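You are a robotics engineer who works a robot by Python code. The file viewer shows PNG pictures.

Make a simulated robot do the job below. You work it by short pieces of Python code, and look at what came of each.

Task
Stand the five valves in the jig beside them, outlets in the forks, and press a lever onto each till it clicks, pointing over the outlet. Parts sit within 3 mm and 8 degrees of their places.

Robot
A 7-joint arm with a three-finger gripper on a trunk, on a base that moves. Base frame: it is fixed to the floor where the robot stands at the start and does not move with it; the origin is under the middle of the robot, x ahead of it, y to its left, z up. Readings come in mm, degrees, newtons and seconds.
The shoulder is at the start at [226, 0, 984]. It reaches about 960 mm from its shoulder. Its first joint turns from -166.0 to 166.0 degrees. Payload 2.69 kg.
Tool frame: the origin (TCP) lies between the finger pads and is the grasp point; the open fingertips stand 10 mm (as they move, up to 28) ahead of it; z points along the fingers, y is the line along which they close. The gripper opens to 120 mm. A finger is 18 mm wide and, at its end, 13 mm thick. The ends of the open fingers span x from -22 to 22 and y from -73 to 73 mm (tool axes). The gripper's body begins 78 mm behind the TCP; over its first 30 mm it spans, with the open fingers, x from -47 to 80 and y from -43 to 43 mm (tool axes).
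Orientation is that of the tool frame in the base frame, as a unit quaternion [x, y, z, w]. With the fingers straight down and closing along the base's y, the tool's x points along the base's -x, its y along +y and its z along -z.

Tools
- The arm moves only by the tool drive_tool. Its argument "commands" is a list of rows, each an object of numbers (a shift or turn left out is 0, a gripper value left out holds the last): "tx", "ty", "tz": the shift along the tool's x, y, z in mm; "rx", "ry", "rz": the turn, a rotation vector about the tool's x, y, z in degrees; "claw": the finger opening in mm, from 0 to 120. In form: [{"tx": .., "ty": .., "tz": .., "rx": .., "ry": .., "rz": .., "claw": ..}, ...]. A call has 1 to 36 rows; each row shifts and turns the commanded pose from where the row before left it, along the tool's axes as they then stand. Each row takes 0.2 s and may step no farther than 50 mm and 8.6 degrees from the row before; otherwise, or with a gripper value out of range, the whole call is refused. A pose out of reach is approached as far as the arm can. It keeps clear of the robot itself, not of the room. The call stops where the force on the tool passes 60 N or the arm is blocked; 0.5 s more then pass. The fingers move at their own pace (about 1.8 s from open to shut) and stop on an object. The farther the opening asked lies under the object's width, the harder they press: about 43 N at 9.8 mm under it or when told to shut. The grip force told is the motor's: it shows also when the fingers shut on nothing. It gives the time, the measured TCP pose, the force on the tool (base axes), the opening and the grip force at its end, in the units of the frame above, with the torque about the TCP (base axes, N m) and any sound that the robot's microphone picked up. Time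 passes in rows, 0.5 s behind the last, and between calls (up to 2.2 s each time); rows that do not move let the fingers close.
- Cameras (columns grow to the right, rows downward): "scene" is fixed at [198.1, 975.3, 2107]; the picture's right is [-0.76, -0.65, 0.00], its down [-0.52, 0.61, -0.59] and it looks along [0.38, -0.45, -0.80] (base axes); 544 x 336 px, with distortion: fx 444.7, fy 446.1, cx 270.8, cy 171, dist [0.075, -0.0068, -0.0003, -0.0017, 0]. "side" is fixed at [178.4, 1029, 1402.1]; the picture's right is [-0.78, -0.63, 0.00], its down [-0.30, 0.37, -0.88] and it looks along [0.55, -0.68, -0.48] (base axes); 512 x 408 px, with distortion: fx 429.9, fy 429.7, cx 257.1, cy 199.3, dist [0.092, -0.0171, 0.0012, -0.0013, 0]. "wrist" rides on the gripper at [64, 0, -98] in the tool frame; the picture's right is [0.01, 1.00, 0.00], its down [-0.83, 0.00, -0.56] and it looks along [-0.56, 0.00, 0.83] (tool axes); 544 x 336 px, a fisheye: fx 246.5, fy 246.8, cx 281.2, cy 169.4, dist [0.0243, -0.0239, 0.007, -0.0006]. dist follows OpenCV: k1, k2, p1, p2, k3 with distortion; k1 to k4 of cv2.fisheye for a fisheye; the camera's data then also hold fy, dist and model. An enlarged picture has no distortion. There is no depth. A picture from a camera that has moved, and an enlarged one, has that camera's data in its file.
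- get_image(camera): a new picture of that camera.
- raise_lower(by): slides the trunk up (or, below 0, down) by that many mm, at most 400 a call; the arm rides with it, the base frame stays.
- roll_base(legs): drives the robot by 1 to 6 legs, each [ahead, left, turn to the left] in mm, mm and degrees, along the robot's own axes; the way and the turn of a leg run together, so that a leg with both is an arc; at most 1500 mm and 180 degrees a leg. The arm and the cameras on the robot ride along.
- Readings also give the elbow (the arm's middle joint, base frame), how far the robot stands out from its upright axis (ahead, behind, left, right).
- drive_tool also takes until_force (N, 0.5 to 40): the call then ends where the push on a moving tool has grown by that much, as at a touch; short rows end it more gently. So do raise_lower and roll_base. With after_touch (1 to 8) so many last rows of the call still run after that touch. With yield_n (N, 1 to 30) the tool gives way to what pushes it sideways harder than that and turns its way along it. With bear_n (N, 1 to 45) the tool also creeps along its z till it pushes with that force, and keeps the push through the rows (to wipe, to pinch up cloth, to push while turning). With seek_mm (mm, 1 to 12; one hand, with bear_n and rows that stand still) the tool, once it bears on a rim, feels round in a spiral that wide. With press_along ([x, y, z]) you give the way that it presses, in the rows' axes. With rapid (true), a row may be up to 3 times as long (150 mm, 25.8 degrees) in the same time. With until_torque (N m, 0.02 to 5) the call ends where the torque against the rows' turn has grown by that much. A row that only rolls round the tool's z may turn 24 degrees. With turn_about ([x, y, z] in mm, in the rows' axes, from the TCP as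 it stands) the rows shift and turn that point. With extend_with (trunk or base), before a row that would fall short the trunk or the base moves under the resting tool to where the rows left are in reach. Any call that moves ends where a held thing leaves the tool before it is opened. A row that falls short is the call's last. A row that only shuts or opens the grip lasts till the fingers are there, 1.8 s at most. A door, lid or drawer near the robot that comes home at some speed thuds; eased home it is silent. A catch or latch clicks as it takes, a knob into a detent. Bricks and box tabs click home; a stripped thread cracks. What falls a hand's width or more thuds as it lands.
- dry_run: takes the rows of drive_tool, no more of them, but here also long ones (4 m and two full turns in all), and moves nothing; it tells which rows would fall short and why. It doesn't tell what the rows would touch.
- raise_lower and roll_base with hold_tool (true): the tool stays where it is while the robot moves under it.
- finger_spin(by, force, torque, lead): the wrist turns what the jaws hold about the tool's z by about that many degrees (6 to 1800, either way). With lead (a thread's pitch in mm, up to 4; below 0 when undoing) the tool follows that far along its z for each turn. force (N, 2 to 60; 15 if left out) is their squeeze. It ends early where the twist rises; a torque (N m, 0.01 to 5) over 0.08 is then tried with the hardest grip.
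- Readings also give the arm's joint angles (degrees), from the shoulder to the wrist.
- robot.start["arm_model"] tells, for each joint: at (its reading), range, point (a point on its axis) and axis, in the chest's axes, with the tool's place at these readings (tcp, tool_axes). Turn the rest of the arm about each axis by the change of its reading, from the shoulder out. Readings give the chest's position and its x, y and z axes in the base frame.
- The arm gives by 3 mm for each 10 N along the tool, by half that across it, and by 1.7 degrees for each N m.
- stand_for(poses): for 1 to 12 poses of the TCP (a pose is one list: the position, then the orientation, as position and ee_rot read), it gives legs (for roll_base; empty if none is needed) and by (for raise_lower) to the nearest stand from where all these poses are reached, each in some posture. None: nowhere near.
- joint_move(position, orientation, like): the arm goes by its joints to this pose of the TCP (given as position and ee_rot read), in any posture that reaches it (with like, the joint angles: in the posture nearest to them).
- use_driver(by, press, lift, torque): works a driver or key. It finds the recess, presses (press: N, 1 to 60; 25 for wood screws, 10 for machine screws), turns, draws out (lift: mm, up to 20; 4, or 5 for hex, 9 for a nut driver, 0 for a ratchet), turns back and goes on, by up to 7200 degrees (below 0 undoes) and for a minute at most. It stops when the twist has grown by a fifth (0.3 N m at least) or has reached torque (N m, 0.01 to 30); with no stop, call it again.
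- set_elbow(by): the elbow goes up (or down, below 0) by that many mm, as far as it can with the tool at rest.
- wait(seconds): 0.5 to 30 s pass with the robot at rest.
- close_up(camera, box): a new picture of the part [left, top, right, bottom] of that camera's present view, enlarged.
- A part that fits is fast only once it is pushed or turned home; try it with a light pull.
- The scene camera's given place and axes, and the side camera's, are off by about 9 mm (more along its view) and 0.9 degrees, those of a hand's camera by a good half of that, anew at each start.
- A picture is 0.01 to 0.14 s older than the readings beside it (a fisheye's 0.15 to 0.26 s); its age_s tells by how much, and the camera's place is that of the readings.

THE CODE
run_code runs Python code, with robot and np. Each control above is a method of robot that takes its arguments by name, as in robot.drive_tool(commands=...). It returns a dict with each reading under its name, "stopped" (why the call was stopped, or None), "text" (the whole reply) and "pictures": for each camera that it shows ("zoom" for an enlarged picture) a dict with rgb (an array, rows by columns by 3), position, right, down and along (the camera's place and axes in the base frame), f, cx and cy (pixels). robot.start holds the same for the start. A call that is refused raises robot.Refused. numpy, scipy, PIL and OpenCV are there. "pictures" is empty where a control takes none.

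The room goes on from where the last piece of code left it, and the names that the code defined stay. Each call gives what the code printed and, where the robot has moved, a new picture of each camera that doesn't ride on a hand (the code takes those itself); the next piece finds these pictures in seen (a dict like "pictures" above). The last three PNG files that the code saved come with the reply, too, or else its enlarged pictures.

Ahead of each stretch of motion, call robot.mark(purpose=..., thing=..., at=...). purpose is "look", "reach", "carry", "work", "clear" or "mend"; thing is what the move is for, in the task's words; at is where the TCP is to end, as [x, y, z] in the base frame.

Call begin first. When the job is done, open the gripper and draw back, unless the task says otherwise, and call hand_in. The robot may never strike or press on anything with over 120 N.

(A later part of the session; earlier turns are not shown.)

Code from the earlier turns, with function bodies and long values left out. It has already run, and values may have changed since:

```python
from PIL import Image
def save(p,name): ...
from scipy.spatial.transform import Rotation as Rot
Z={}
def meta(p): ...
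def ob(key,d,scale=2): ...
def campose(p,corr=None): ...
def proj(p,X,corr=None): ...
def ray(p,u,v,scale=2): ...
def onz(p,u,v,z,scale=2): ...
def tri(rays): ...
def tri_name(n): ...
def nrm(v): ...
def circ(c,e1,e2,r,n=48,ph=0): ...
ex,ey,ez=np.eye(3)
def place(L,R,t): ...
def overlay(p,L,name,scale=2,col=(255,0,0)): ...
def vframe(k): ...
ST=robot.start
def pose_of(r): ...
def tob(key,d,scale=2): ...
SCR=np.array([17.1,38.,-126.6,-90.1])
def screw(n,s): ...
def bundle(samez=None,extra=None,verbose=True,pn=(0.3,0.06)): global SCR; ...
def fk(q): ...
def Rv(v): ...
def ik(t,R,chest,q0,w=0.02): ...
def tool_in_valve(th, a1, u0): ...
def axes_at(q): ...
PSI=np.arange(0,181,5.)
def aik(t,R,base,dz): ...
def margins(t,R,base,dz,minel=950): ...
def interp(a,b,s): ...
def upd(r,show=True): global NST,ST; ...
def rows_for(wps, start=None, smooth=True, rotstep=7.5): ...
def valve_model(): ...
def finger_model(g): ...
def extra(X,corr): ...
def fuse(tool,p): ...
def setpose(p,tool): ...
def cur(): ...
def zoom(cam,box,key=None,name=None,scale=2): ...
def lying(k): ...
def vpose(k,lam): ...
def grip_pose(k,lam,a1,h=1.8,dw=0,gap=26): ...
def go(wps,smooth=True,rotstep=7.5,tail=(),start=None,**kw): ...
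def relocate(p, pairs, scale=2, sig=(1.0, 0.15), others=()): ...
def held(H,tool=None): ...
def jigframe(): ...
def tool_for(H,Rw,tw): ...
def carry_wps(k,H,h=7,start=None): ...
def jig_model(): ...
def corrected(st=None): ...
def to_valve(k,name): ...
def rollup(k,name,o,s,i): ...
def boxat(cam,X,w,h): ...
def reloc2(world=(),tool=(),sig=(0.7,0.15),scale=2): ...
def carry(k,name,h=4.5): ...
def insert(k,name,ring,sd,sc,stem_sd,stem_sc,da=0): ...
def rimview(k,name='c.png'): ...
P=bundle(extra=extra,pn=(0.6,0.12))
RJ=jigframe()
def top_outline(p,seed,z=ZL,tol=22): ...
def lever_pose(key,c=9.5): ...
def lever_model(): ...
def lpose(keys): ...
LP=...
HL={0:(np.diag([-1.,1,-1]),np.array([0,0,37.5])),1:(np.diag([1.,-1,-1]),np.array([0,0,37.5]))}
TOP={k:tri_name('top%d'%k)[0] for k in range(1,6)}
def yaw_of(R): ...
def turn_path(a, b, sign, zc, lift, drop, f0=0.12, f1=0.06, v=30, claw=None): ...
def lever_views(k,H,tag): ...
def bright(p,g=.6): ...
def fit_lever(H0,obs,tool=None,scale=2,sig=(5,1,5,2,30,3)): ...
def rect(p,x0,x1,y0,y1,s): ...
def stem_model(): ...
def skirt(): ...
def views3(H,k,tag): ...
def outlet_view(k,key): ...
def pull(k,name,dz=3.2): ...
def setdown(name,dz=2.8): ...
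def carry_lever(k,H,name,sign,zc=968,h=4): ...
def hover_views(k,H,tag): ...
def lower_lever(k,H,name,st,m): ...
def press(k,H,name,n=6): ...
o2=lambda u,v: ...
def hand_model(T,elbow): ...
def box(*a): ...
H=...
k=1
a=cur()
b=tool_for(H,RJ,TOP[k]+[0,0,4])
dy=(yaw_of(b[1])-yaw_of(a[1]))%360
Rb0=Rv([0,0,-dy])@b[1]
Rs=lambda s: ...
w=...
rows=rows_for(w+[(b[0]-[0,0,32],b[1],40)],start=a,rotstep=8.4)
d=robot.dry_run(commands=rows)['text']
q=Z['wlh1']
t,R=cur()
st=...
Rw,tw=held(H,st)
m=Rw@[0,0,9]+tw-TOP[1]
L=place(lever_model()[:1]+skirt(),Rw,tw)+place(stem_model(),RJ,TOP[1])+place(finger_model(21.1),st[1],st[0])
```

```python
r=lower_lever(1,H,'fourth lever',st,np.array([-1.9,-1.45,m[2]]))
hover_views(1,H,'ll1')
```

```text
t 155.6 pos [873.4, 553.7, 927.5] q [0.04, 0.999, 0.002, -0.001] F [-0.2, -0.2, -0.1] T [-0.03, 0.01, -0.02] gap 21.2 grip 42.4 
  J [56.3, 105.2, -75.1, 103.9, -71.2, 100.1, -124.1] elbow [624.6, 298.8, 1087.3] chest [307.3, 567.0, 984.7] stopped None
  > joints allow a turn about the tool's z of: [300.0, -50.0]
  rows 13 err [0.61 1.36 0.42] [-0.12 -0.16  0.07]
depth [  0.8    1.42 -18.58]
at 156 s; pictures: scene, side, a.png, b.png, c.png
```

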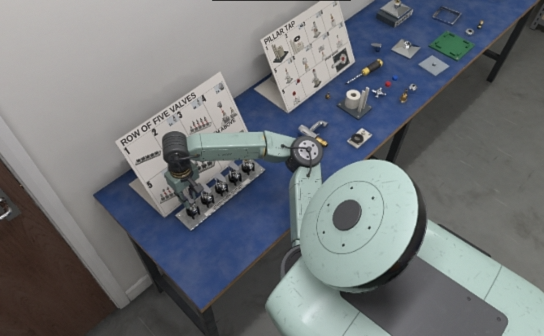

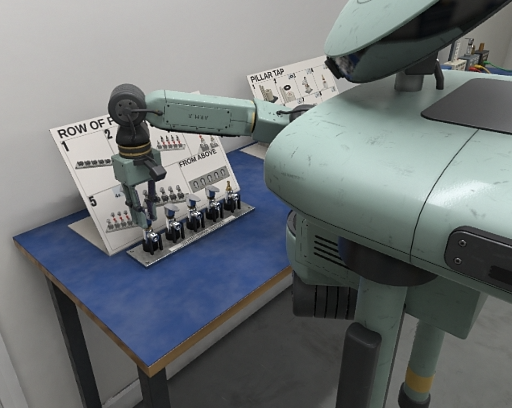

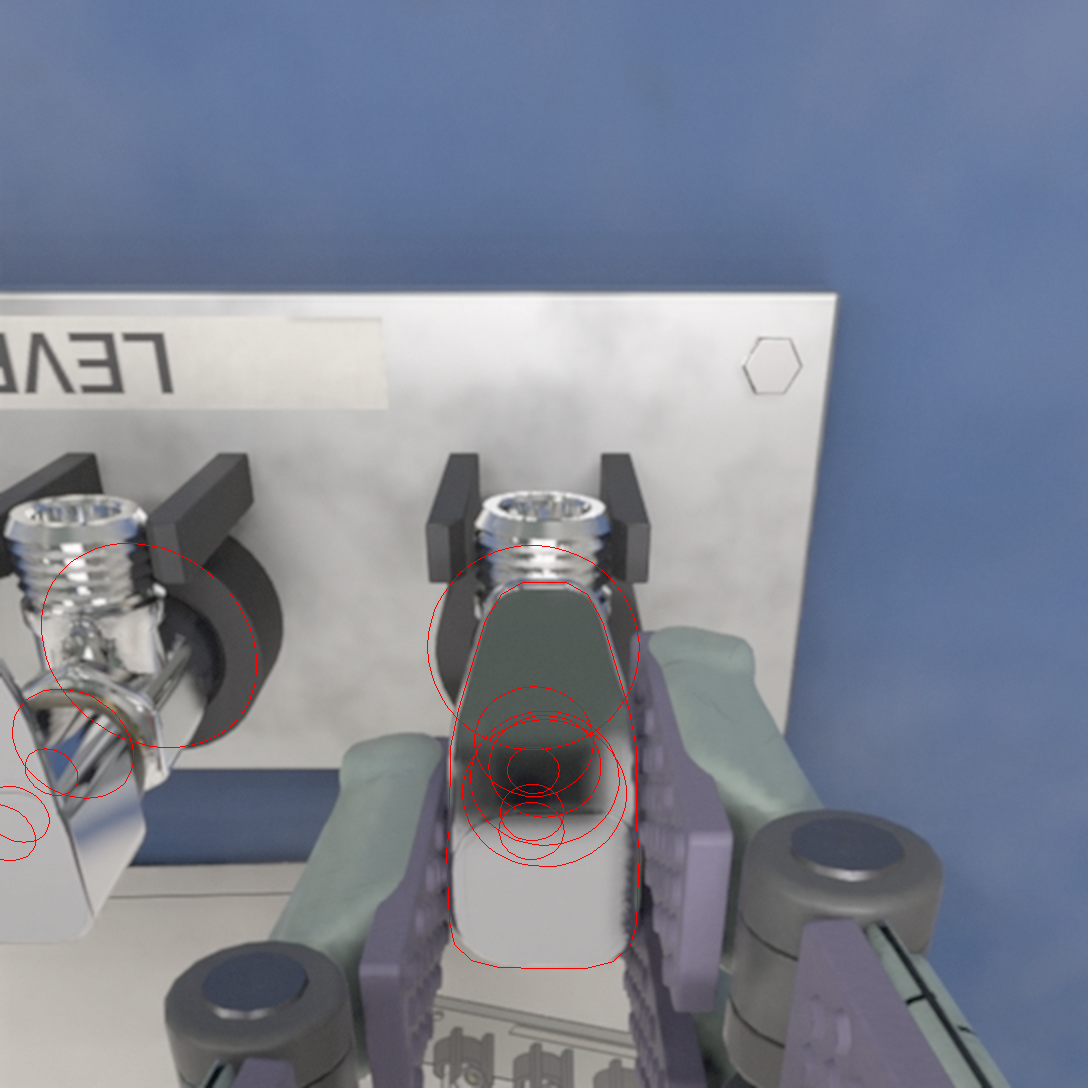

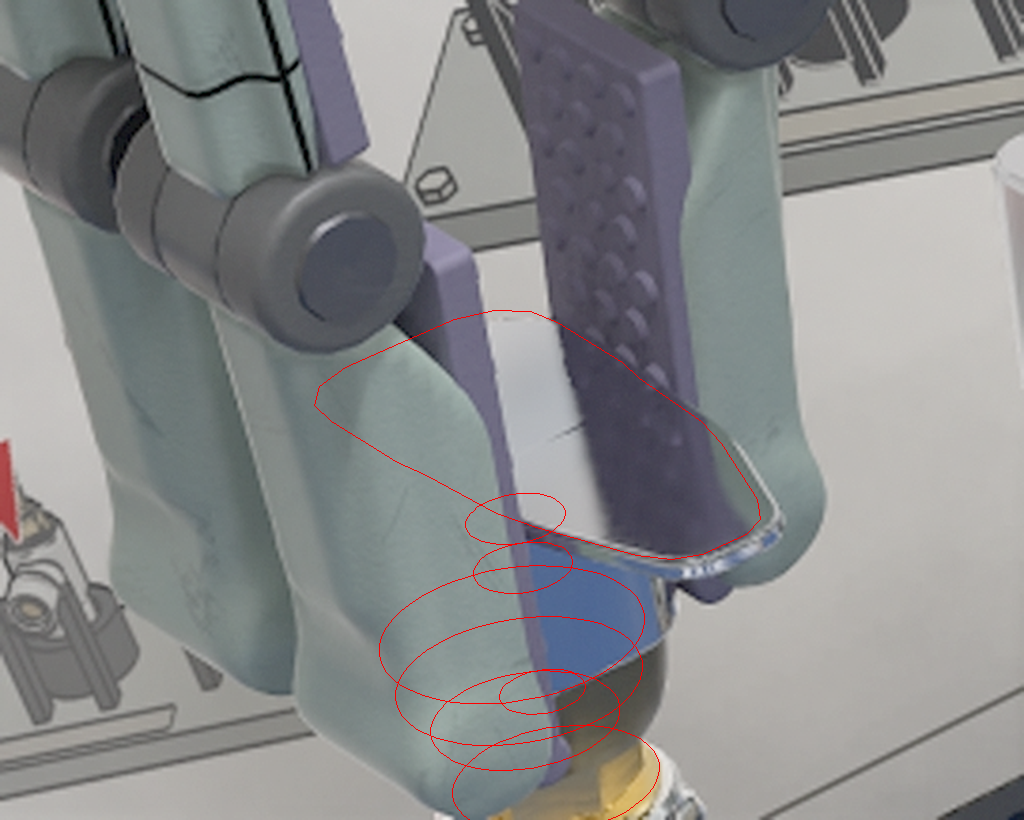

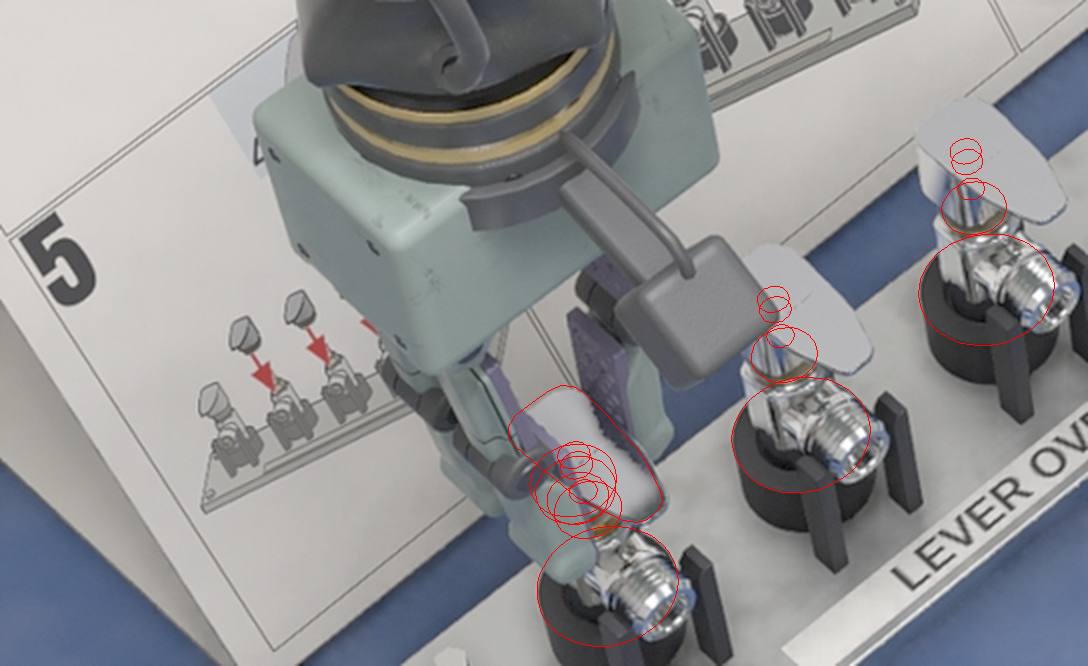

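```python
r=press(1,H,'fourth lever',6)
```

```text
t 157.1 pos [873.2, 552.8, 922.7] q [0.04, 0.999, 0.003, 0.002] F [-0.2, -0.8, 13.6] T [0.04, 0.05, 0.02] gap 21.2 grip 42.9 
  J [56.5, 104.6, -75.5, 104.4, -72.0, 99.5, -124.1] elbow [622.4, 298.1, 1082.1] chest [306.0, 567.2, 984.6] stopped None
  > joints allow a turn about the tool's z of: [300.0, -50.0]
  > heard: snap
depth [  0.82   0.67 -24.63]
at 157 s; pictures: scene, side
```

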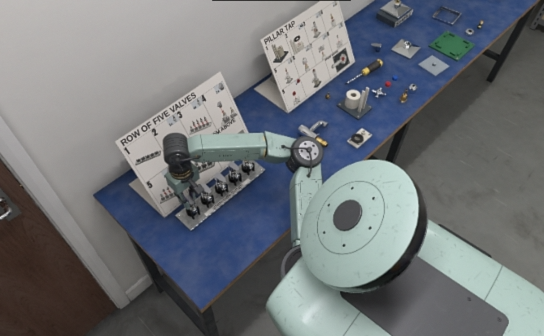

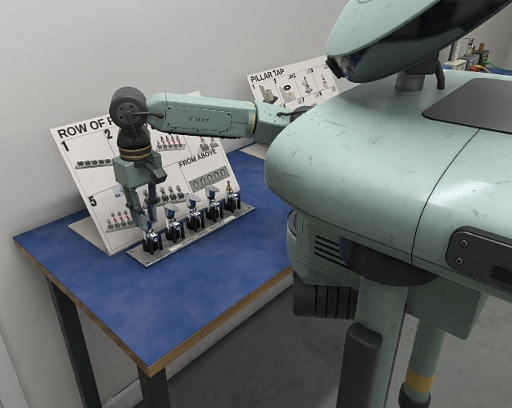

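```python
def pull2(k,name,dz=9.0):
    a=outlet_view(k,'pa'); t,R=cur()
    robot.mark(purpose='work',thing=name,at=list(t+[0,0,2]))
    go([(t+[0,0,dz],R,2.3)],tail=[dict(),dict()],smooth=False,until_force=22)
    b=outlet_view(k,'pb'); Image.fromarray(np.hstack([bright(a)['rgb'],bright(b)['rgb']])).resize((1536,615),Image.LANCZOS).save('a.png')
pull2(1,'fourth lever')
```

```text
t 158.5 pos [874.0, 552.5, 925.1] q [0.041, 0.999, 0.001, -0.001] F [-0.4, 0.2, -0.2] T [0.0, -0.01, -0.01] gap 21.2 grip 42.9 
  J [56.3, 104.9, -75.3, 104.0, -71.5, 100.0, -124.2] elbow [628.6, 298.9, 1087.3] chest [306.4, 567.8, 985.3] stopped None
  > mean force: [-0.3, 0.08, -1.52]
  > joints allow a turn about the tool's z of: [300.0, -50.0]
  rows 6 err [ 0.79 -0.7  -6.39] [-0.18  0.36 -0.09]
at 159 s; pictures: scene, side, a.png
```

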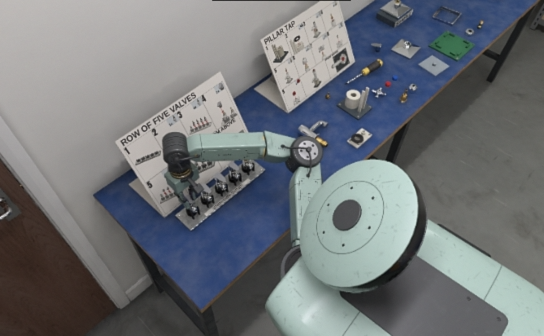

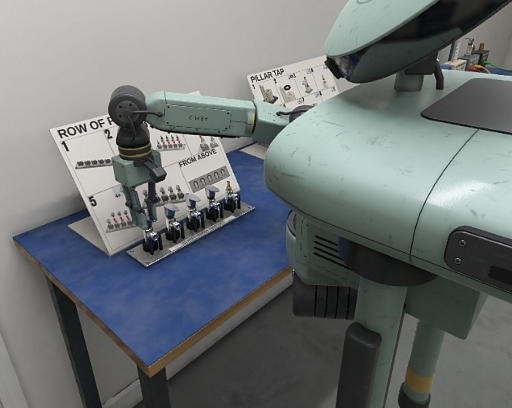

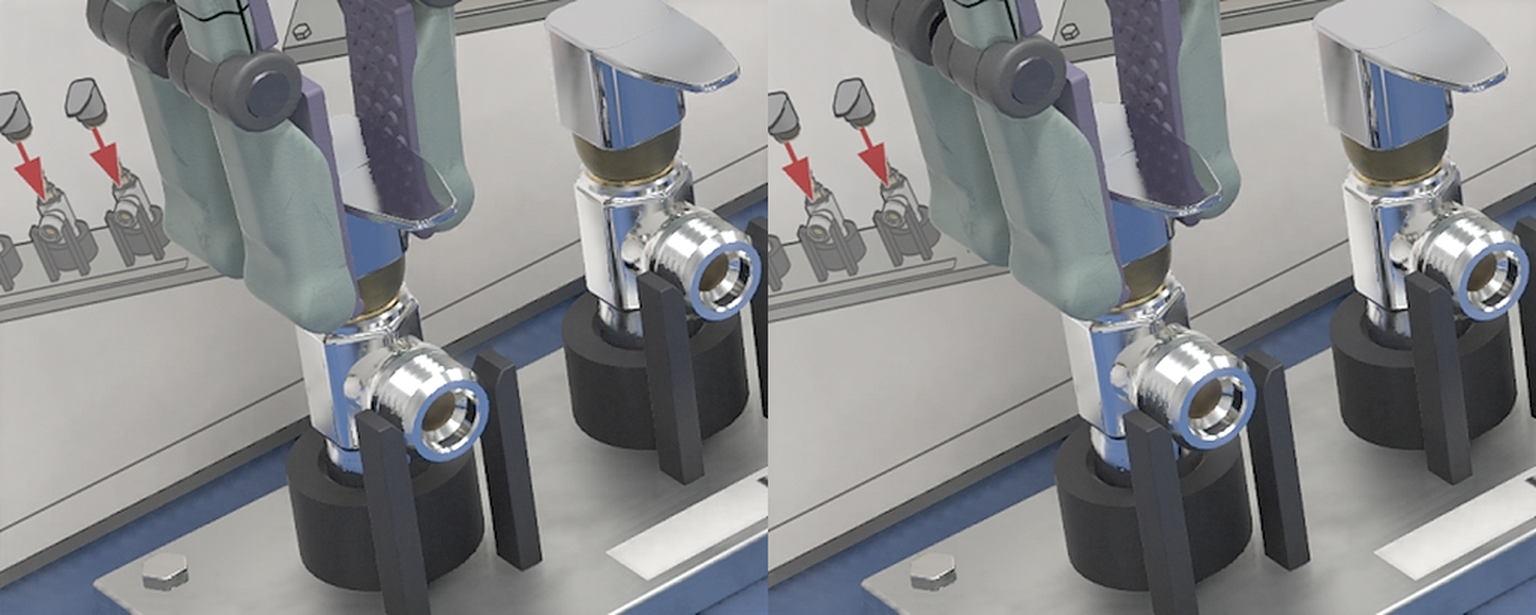

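```python
setdown('fourth lever',2.3)
print(LP[5])
for i in (0,1):
    G=tool_for(HL[i],*LP[5]); B=tool_for(HL[i],RJ,TOP[5]-[0,0,23])
    for b in [(175,-120,0),(200,-120,0),(200,-80,0)]:
        m=margins(*G,b,0); m2=margins(*B,b,0); j=np.argmin(abs(PSI-70))
        print(i,b,m.max().round(),PSI[m.argmax()],m2.max().round(),PSI[m2.argmax()],aik(*G,b,0)[0][j].round(),aik(*G,b,0)[1][j].round(),aik(*B,b,0)[0][j].round(),aik(*B,b,0)[1][j].round())
L=place(lever_model()[:1]+skirt(),*LP[5])
overlay(bright(zoom('scene',boxat('scene',LP[5][1]+[0,0,15],36,22),'scL5')),L,'a.png')
path=[np.array([(830,130,z),(846,-553,z)],float) for z in (819.7,)]
overlay(zoom('scene',[270,0,500,170],'scL5w'),L+path,'b.png')
```

```text
t 159.4 pos [872.4, 552.8, 922.0] q [0.036, 0.999, 0.003, 0.0] F [-0.6, -0.2, -0.4] T [0.02, -0.02, -0.01] gap 32.8 grip 0.0 
  J [56.3, 104.7, -75.5, 104.1, -71.8, 99.8, -124.6] elbow [627.4, 297.1, 1086.0] chest [306.4, 567.8, 985.3] stopped None
  > mean force: [0.24, 0.25, -0.38]
  > joints allow a turn about the tool's z of: [300.0, -50.0]
  rows 3 err [-0.93  0.76 -0.37] [ 0.12 -0.06  0.54]
(array([[ 0.86, -0.5 ,  0.  ],
       [ 0.5 ,  0.86,  0.  ],
       [ 0.  ,  0.  ,  1.  ]]), array([ 846.59, -553.31,  819.7 ]))
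0 (175, -120, 0) 20.0 80.0 15.0 80.0 [  79.  109. -101.   70.  -68.   87.  138.] [ 500. -449. 1099.] [-10. 114. -98.  65. -65.  93.  78.] [ 723.  -30. 1126.]
0 (200, -120, 0) 20.0 85.0 15.0 80.0 [  84.  110. -100.   75.  -68.   86.  139.] [ 499. -454. 1103.] [ -8. 115. -97.  71. -65.  92.  82.] [ 748.  -39. 1131.]
0 (200, -80, 0) 20.0 80.0 15.0 85.0 [  81.  109. -102.   66.  -68.   88.  132.] [ 513. -414. 1095.] [ -1. 116. -94.  79. -64.  91.  83.] [ 752.  -41. 1138.]
1 (175, -120, 0) 20.0 80.0 15.0 80.0 [  79.  109. -101.   70.  -68.   87.  -42.] [ 500. -449. 1099.] [ -10.  114.  -98.   65.  -65.   93. -102.] [ 723.  -30. 1126.]
1 (200, -120, 0) 20.0 85.0 15.0 80.0 [  84.  110. -100.   75.  -68.   86.  -41.] [ 499. -454. 1103.] [ -8. 115. -97.  71. -65.  92. -98.] [ 748.  -39. 1131.]
1 (200, -80, 0) 20.0 80.0 15.0 85.0 [  81.  109. -102.   66.  -68.   88.  -48.] [ 513. -414. 1095.] [ -1. 116. -94.  79. -64.  91. -97.] [ 752.  -41. 1138.]
at 159 s; pictures: scene, side, a.png, b.png
```

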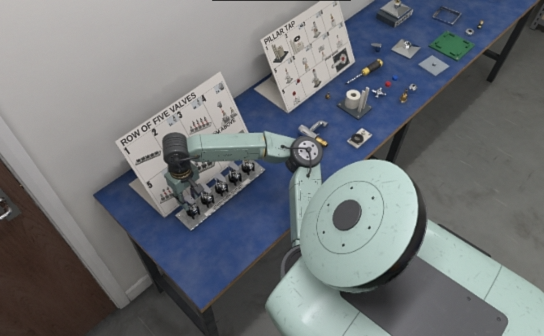

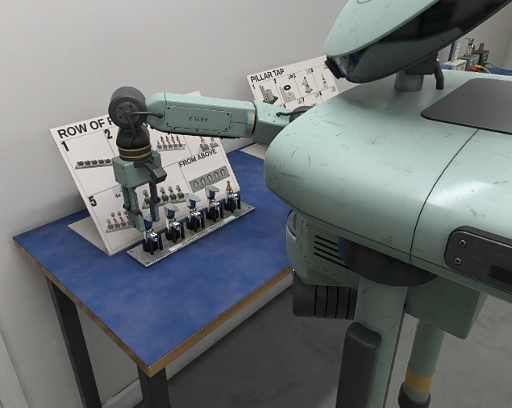

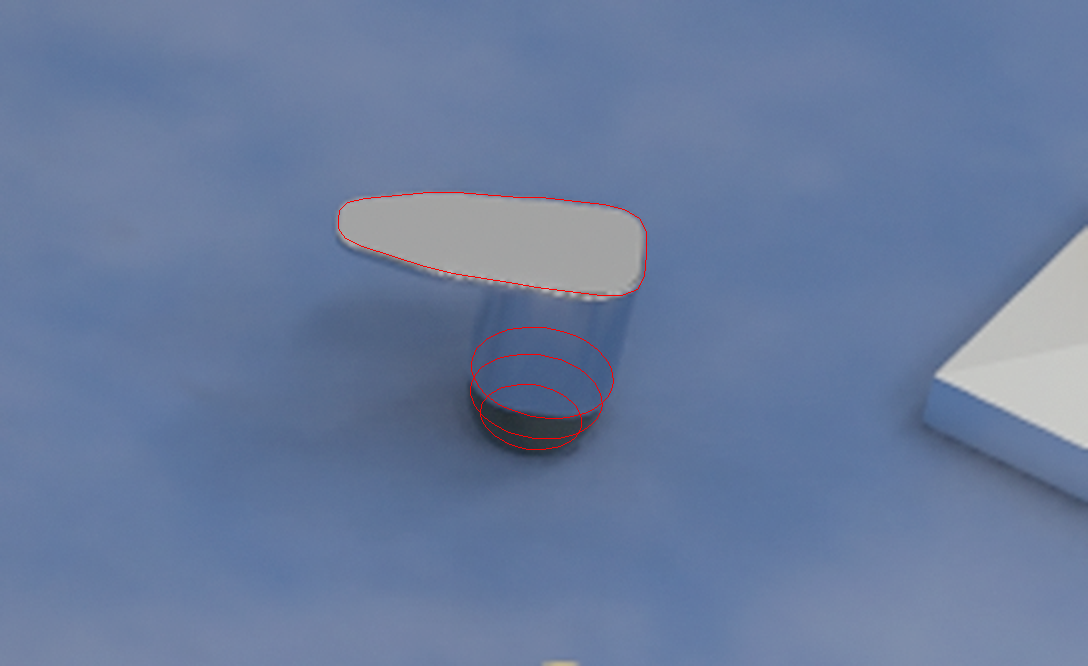

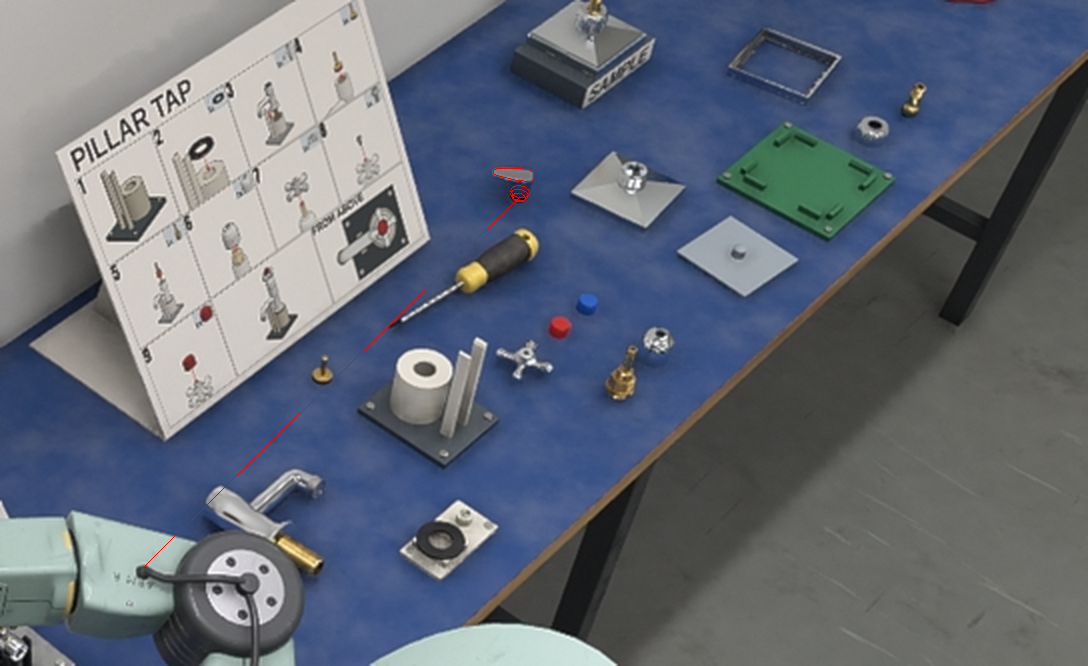

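```python
G5=tool_for(HL[1],*LP[5]); a=cur(); SH=668
b=(np.array([843,G5[0][1]+SH+8,975.]),G5[1])
dy=(yaw_of(b[1])-yaw_of(a[1]))%360-360; Rb0=Rv([0,0,-dy])@b[1]
Rs=lambda s:Rv([0,0,dy*s])@interp(a,(b[0],Rb0),s)[1]
w=[(a[0]+[0,0,44],Rs(0),15),(np.array([866,490,978.]),Rs(0.165),30),(b[0],Rs(1),30)]
rows=rows_for(w,start=a,rotstep=8.4); d=robot.dry_run(commands=rows)['text']; print(dy,len(rows),d)
if 'every row' in d:
    robot.mark(purpose='reach',thing='fifth lever',at=list(G5[0])); r=go(w,rotstep=8.4)
    if r['stopped'] is None and r['elbow'][2]>1040:
        upd(robot.roll_base(legs=[[0,-SH,0]])); print(ST['text'])
        L=place(lever_model()[:1]+skirt(),*LP[5])
        overlay(bright(zoom('wrist',[185,10,375,200],'wL5')),L,'a.png')
        zoom('side',boxat('side',TOP[3]-[0,0,20],125,100),'row','b.png')
```

```text
-145.57720686529788 22 every row is in reach
t 164.3 pos [841.8, 121.3, 977.5] q [0.966, 0.26, 0.003, -0.001] F [-0.2, 0.1, -0.8] T [0.02, 0.02, -0.01] gap 32.8 grip 0.1 
  J [77.2, 112.5, -89.0, 58.7, -70.7, 102.0, -46.3] elbow [513.8, 250.0, 1123.2] chest [307.0, 567.0, 984.9] stopped None
  > joints allow a turn about the tool's z of: [70.0, -120.0]
  rows 22 err [-0.84 -0.61  2.08] [ 0.2  -0.24 -0.15]
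t 169.7 pos [851.0, -529.6, 977.1] q [0.964, 0.267, 0.003, 0.0] F [-0.3, 0.2, 0.3] T [0.04, 0.02, -0.03] gap 32.8 grip 0.1 
  J [77.2, 112.6, -89.0, 58.9, -70.7, 102.0, -46.3] elbow [521.8, -404.3, 1123.7] chest [309.2, -90.9, 986.6] stopped None
time_s: 169.7
position: [851.0, -529.6, 977.1]
ee_rot: [0.964, 0.267, 0.003, 0.0]
ft_force: [-0.3, 0.2, 0.3]
ft_torque: [0.04, 0.02, -0.03]
finger_gap: 32.8
grip_force: 0.1
joint angles: [77.2, 112.6, -89.0, 58.9, -70.7, 102.0, -46.3]
elbow: [521.8, -404.3, 1123.7]
trunk travel left (down, up): [-563.0, 50.0]
robot x, y, heading: [187.9, -93.7, 0.8]
stands out: [742.0, 306.0, 306.0, 495.0]
chest position: [309.2, -90.9, 986.6]
chest axes: [[0.9999, 0.0126, 0.0], [-0.0126, 0.9999, 0.0005], [0.0, -0.0005, 1.0]]
at 170 s; pictures: scene, side, a.png, b.png
```

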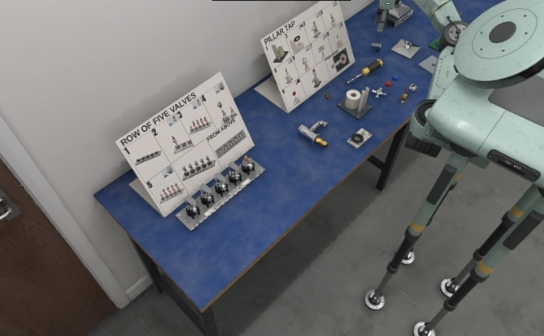

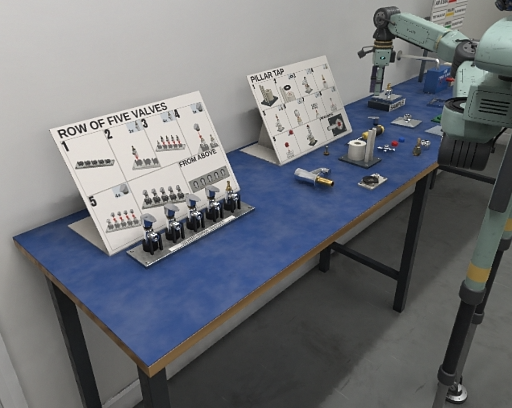

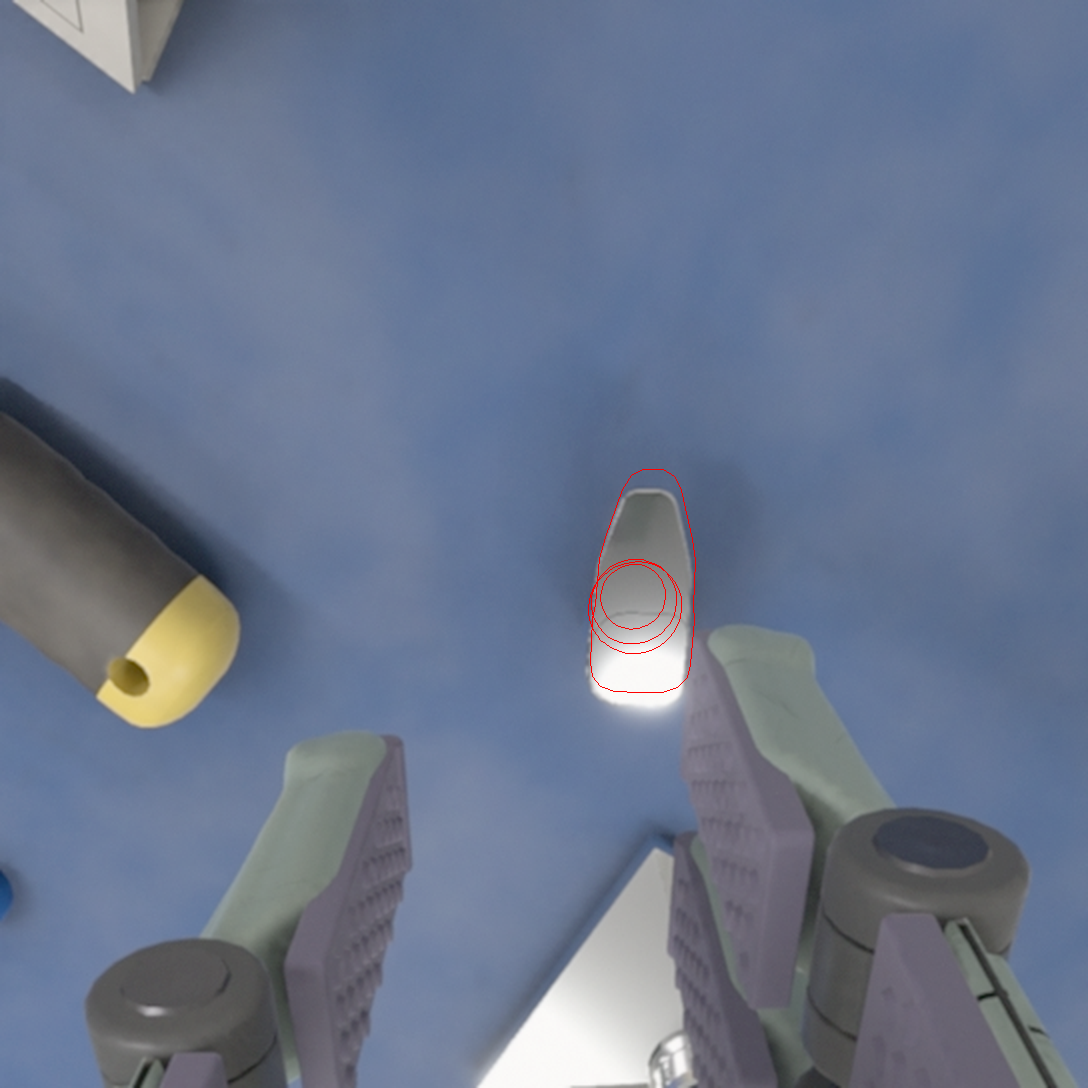

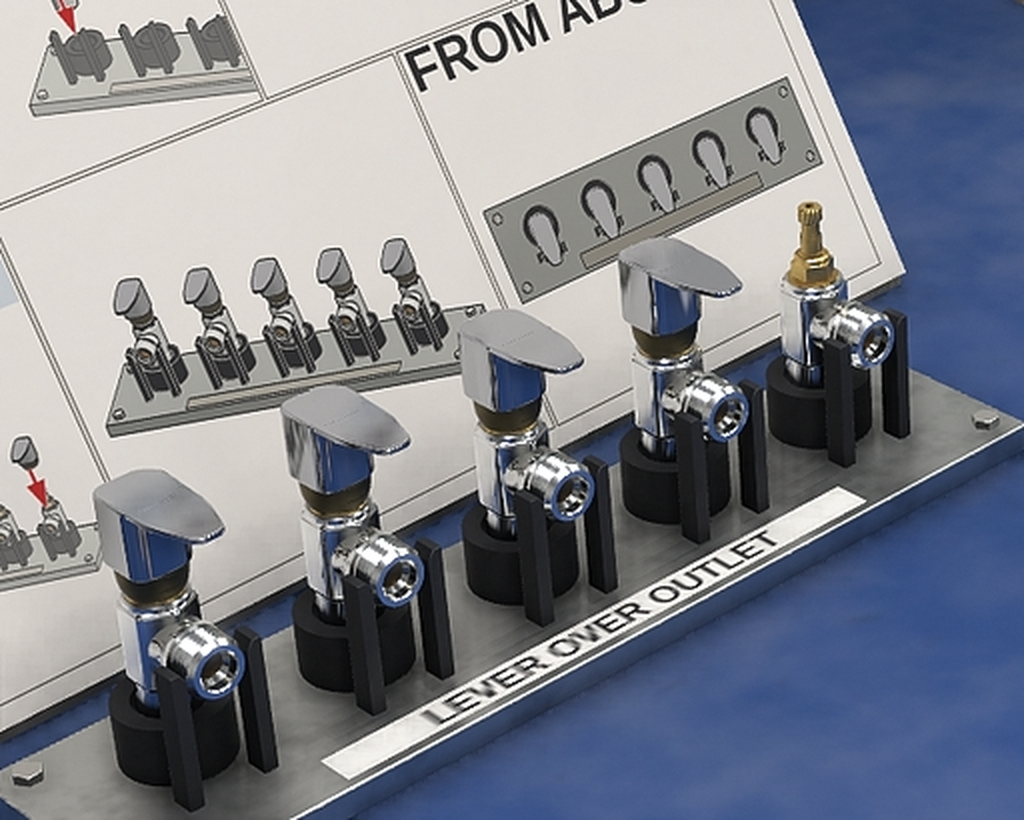

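```python
q=Z['wL5']; tip=onz(q,650,488,850.4); bk=onz(q,635.5,707,850.4); d=nrm(tip-bk); print(tip,bk,np.linalg.norm(tip-bk),np.degrees(np.arctan2(d[1],d[0])))
hub=(tip-33.6*d+bk+10.4*d)/2; hub[2]=819.7; hd=0.5*(np.degrees(np.arctan2(d[1],d[0]))+yaw_of(LP[5][0])); print(hub,hd,yaw_of(LP[5][0]))
assert abs(hd-30)<3 and np.linalg.norm(hub-LP[5][1])<6
LP[5]=(Rv([0,0,hd]),hub); G5=tool_for(HL[1],*LP[5])
robot.mark(purpose='reach',thing='fifth lever',at=list(G5[0]))
go([(G5[0]+[0,0,42],G5[1],22),(G5[0],G5[1],11)],tail=[dict()])
L=place(lever_model()[:1]+skirt(),*held(HL[1]))
overlay(bright(zoom('wrist',[185,10,375,200],'wL5b')),L,'a.png')
overlay(bright(zoom('side',boxat('side',LP[5][1]+[0,0,20],30,24),'sdL5b')),L+place(finger_model(33),cur()[1],cur()[0]),'b.png')
```

```text
[ 872.57 -537.7   850.4 ] [ 834.62 -559.75  850.4 ] 43.89174103419781 30.155628556291223
[ 843.57 -554.55  819.7 ] 30.214132137118014 30.27263571794481
t 171.9 pos [843.4, -554.9, 857.5] q [0.965, 0.262, 0.003, 0.001] F [0.8, -0.3, -0.1] T [0.01, 0.04, 0.01] gap 32.8 grip 0.0 
  J [80.8, 103.6, -93.6, 65.3, -76.0, 92.2, -45.4] elbow [507.0, -426.8, 1067.9] chest [310.0, -89.8, 987.9] stopped None
  > joints allow a turn about the tool's z of: [220.0, -120.0]
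  rows 10 err [0.2  0.24 0.61] [-0.01 -0.29  0.14]
at 172 s; pictures: scene, side, a.png, b.png
```

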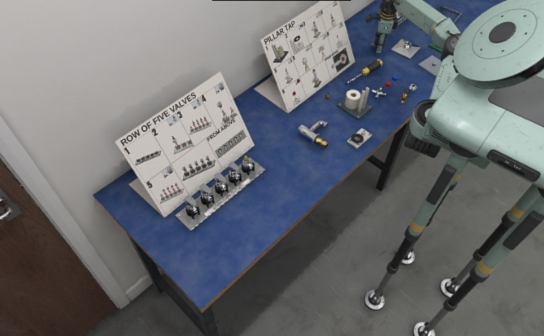

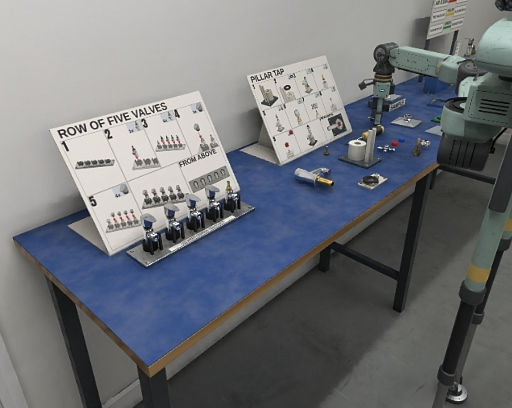

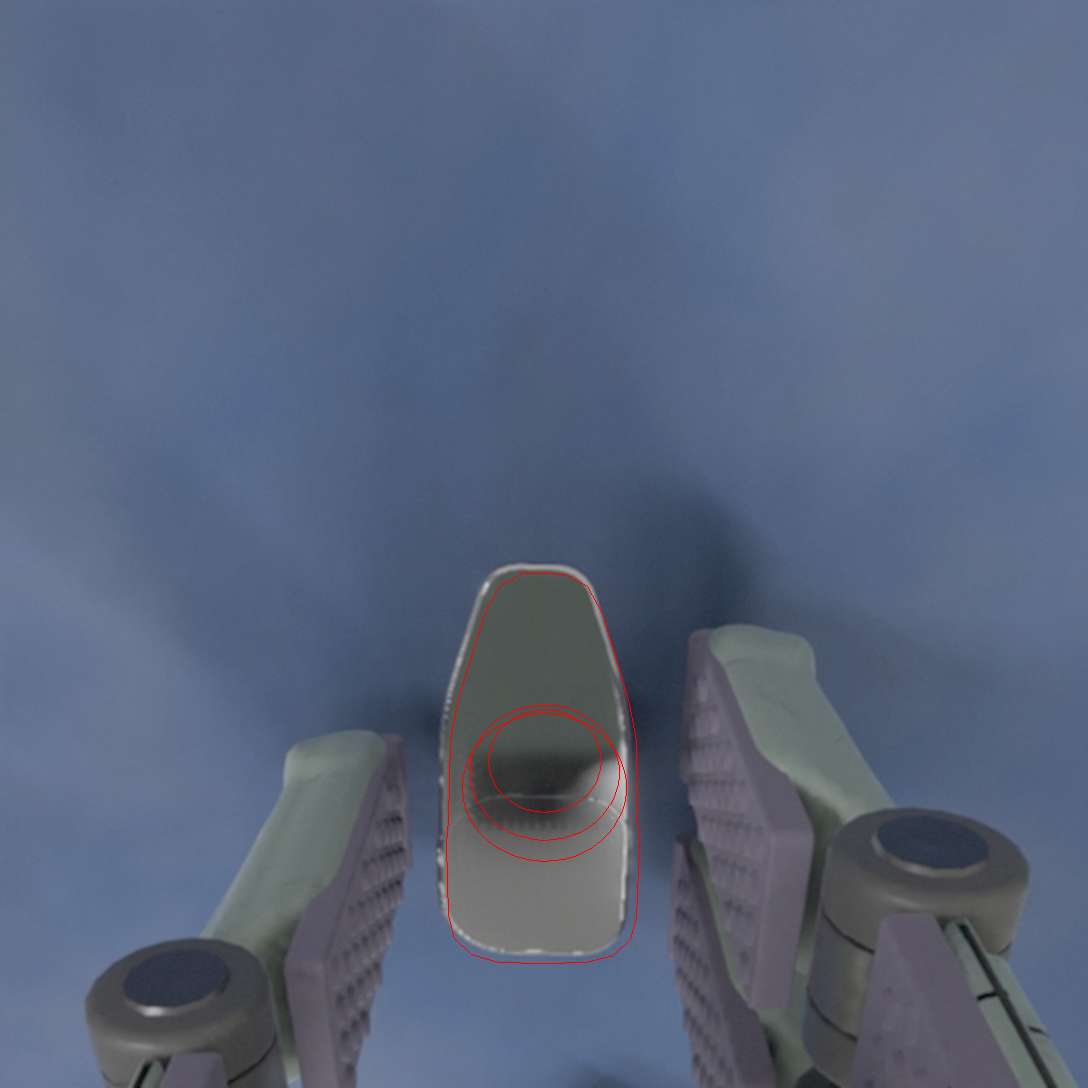

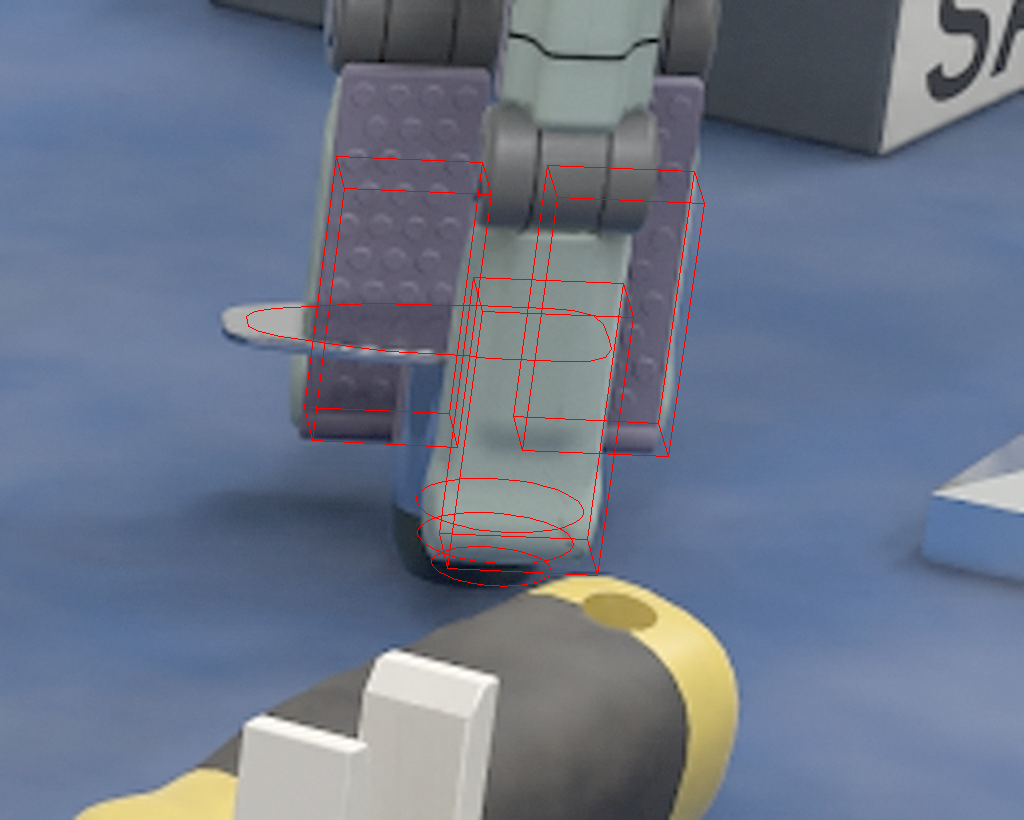

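```python
upd(robot.drive_tool(commands=[dict(tx=0.9,ty=-0.7,tz=0.3),dict(claw=8)]))
H=HL[1]
L=place(lever_model()[:1]+skirt(),*held(H)); print(held(H)); Rpick=cur()[1]; print('tilt in hand',Rpick.T@ez)
overlay(bright(zoom('wrist',[185,10,375,200],'wL5g')),L,'a.png')
# height of the tap jig's posts, which the way back passes
print([k for k in Z if k.startswith('scL5')])
C1,d1=ray(Z['sdL5b'],435,668,2); C2,d2=ray(Z['scL5w'],481,341,2)
s=np.linalg.lstsq(np.c_[d1,-d2],C2-C1,rcond=None)[0]; print('post top',C1+s[0]*d1,C2+s[1]*d2)
print('tap card foot',onz(Z['scL5w'],166,438,824),onz(Z['scL5w'],429,238,824))
```

```text
t 173.0 pos [845.5, -552.8, 857.4] q [0.965, 0.262, -0.001, 0.002] F [-0.1, 0.1, -0.5] T [0.02, 0.03, -0.03] gap 21.4 grip 38.0 
  J [80.5, 103.8, -93.9, 65.3, -76.2, 92.3, -45.1] elbow [508.3, -426.7, 1069.7] chest [310.0, -89.9, 987.9] stopped None
  > joints allow a turn about the tool's z of: [220.0, -120.0]
(array([[ 0.86, -0.51,  0.  ],
       [ 0.51,  0.86,  0.  ],
       [-0.  , -0.  ,  1.  ]]), array([ 844.59, -553.21,  819.17]))
tilt in hand [-0.  0. -1.]
['scL5', 'scL5w']
post top [ 702.93 -213.05  935.97] [ 703.5  -212.8   935.96]
tap card foot [914.51  -8.08 824.  ] [ 882.67 -426.61  824.  ]
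at 173 s; pictures: scene, side, a.png
```

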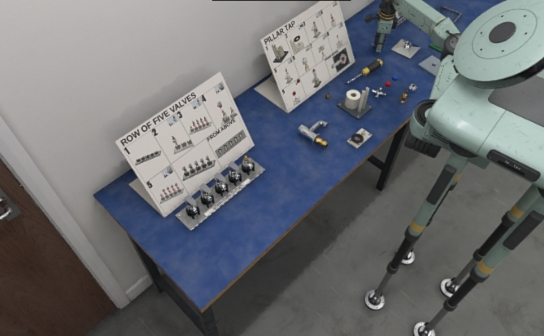

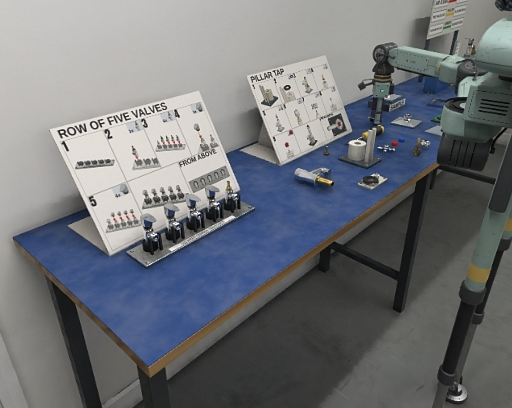

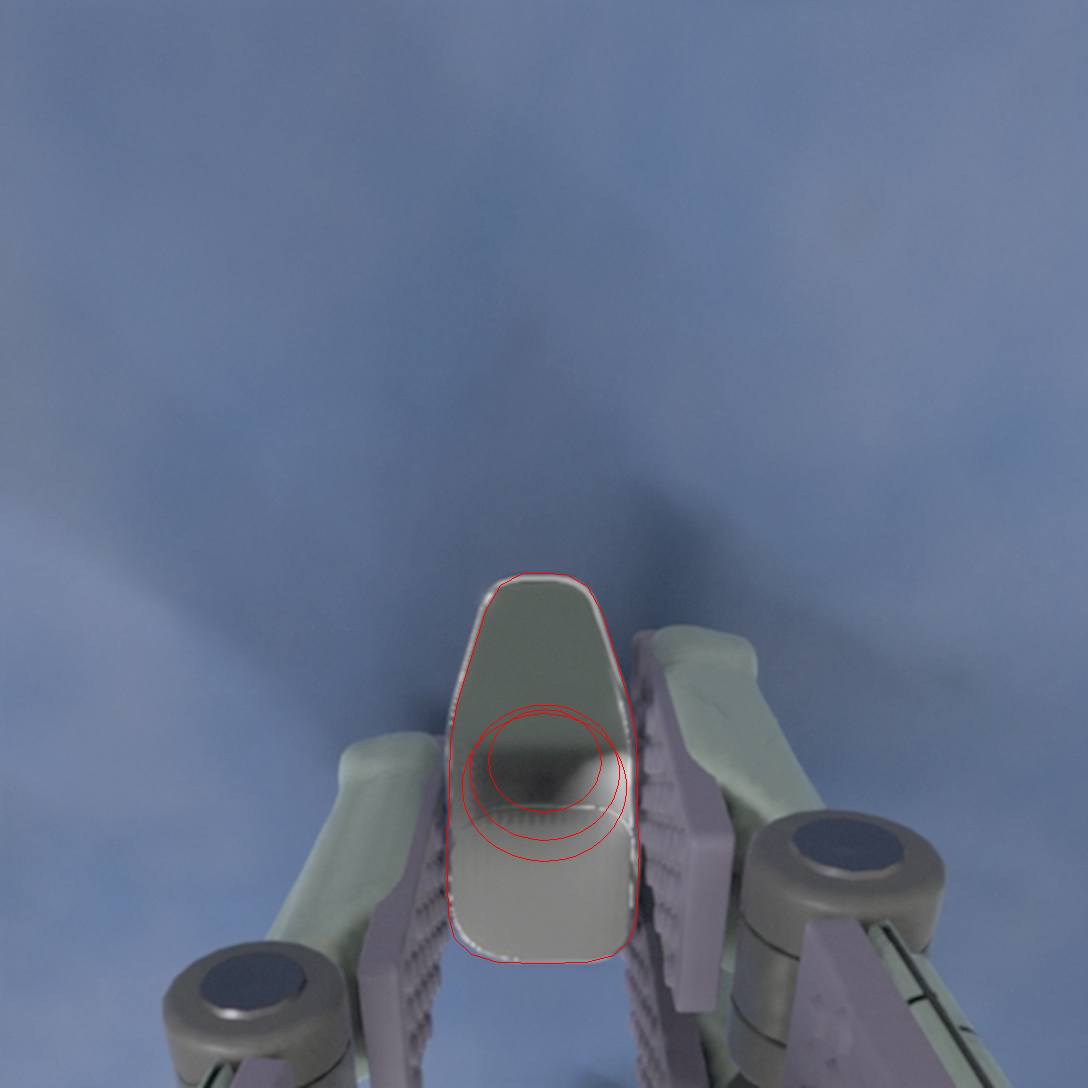

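```python
H,_=fit_lever(HL[1],[('wL5g',(33.6,0,30.7),(543,574)),('wL5g',(-10.4,0,30.7),(542,964)),('wL5g',(10.4,0,30.7),(544,806))],sig=(3,1,.4,.3,.3,1))
k=5; a=cur(); b=tool_for(H,RJ,TOP[k]+[0,0,6])
dy=(yaw_of(b[1])-yaw_of(a[1]))%360; Rb0=Rv([0,0,-dy])@b[1]
Rs=lambda s:Rv([0,0,dy*s])@interp(a,(b[0],Rb0),s)[1]
w=[(a[0]+[0,0,54],Rs(0.05),18.1),(np.array([843,-480,972.]),Rs(0.17),33),(np.array([852,240,978.]),Rs(0.9),40.1),(b[0]+[0,0,12],Rs(0.99),23),(b[0],Rs(1),9)]
rows=rows_for(w+[(b[0]-[0,0,34],b[1],40)],start=a,rotstep=8.4); d=robot.dry_run(commands=rows)['text']; print(dy,len(rows),d)
if 'every row' in d:
    robot.mark(purpose='carry',thing='fifth lever',at=list(b[0])); go(w,rotstep=8.4,tail=[dict()]); hover_views(k,H,'lh%d'%k)
    print(held(H)[1]-TOP[k])
```

```text
[-0.21 -0.01 -0.04 -0.    0.   -0.07  0.    0.    0.  ] [ 0.1  0.6  0.1  0.4 -0.3 -1.1]
145.12620351920353 31 every row is in reach
t 179.5 pos [855.6, 305.2, 956.3] q [0.038, 0.999, 0.001, 0.003] F [-0.1, 0.6, -0.5] T [0.0, -0.01, 0.0] gap 21.4 grip 42.5 
  J [-3.4, 109.9, -84.8, 70.5, -72.9, 101.0, -98.4] elbow [745.2, -31.2, 1113.2] chest [310.0, -89.9, 987.9] stopped None
  > joints allow a turn about the tool's z of: [270.0, -70.0]
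  rows 31 err [ 1.83 -0.37  4.22] [ 0.09 -0.33  0.1 ]
[ 2.04 -0.31 10.23]
at 180 s; pictures: scene, side, a.png, b.png, c.png
```

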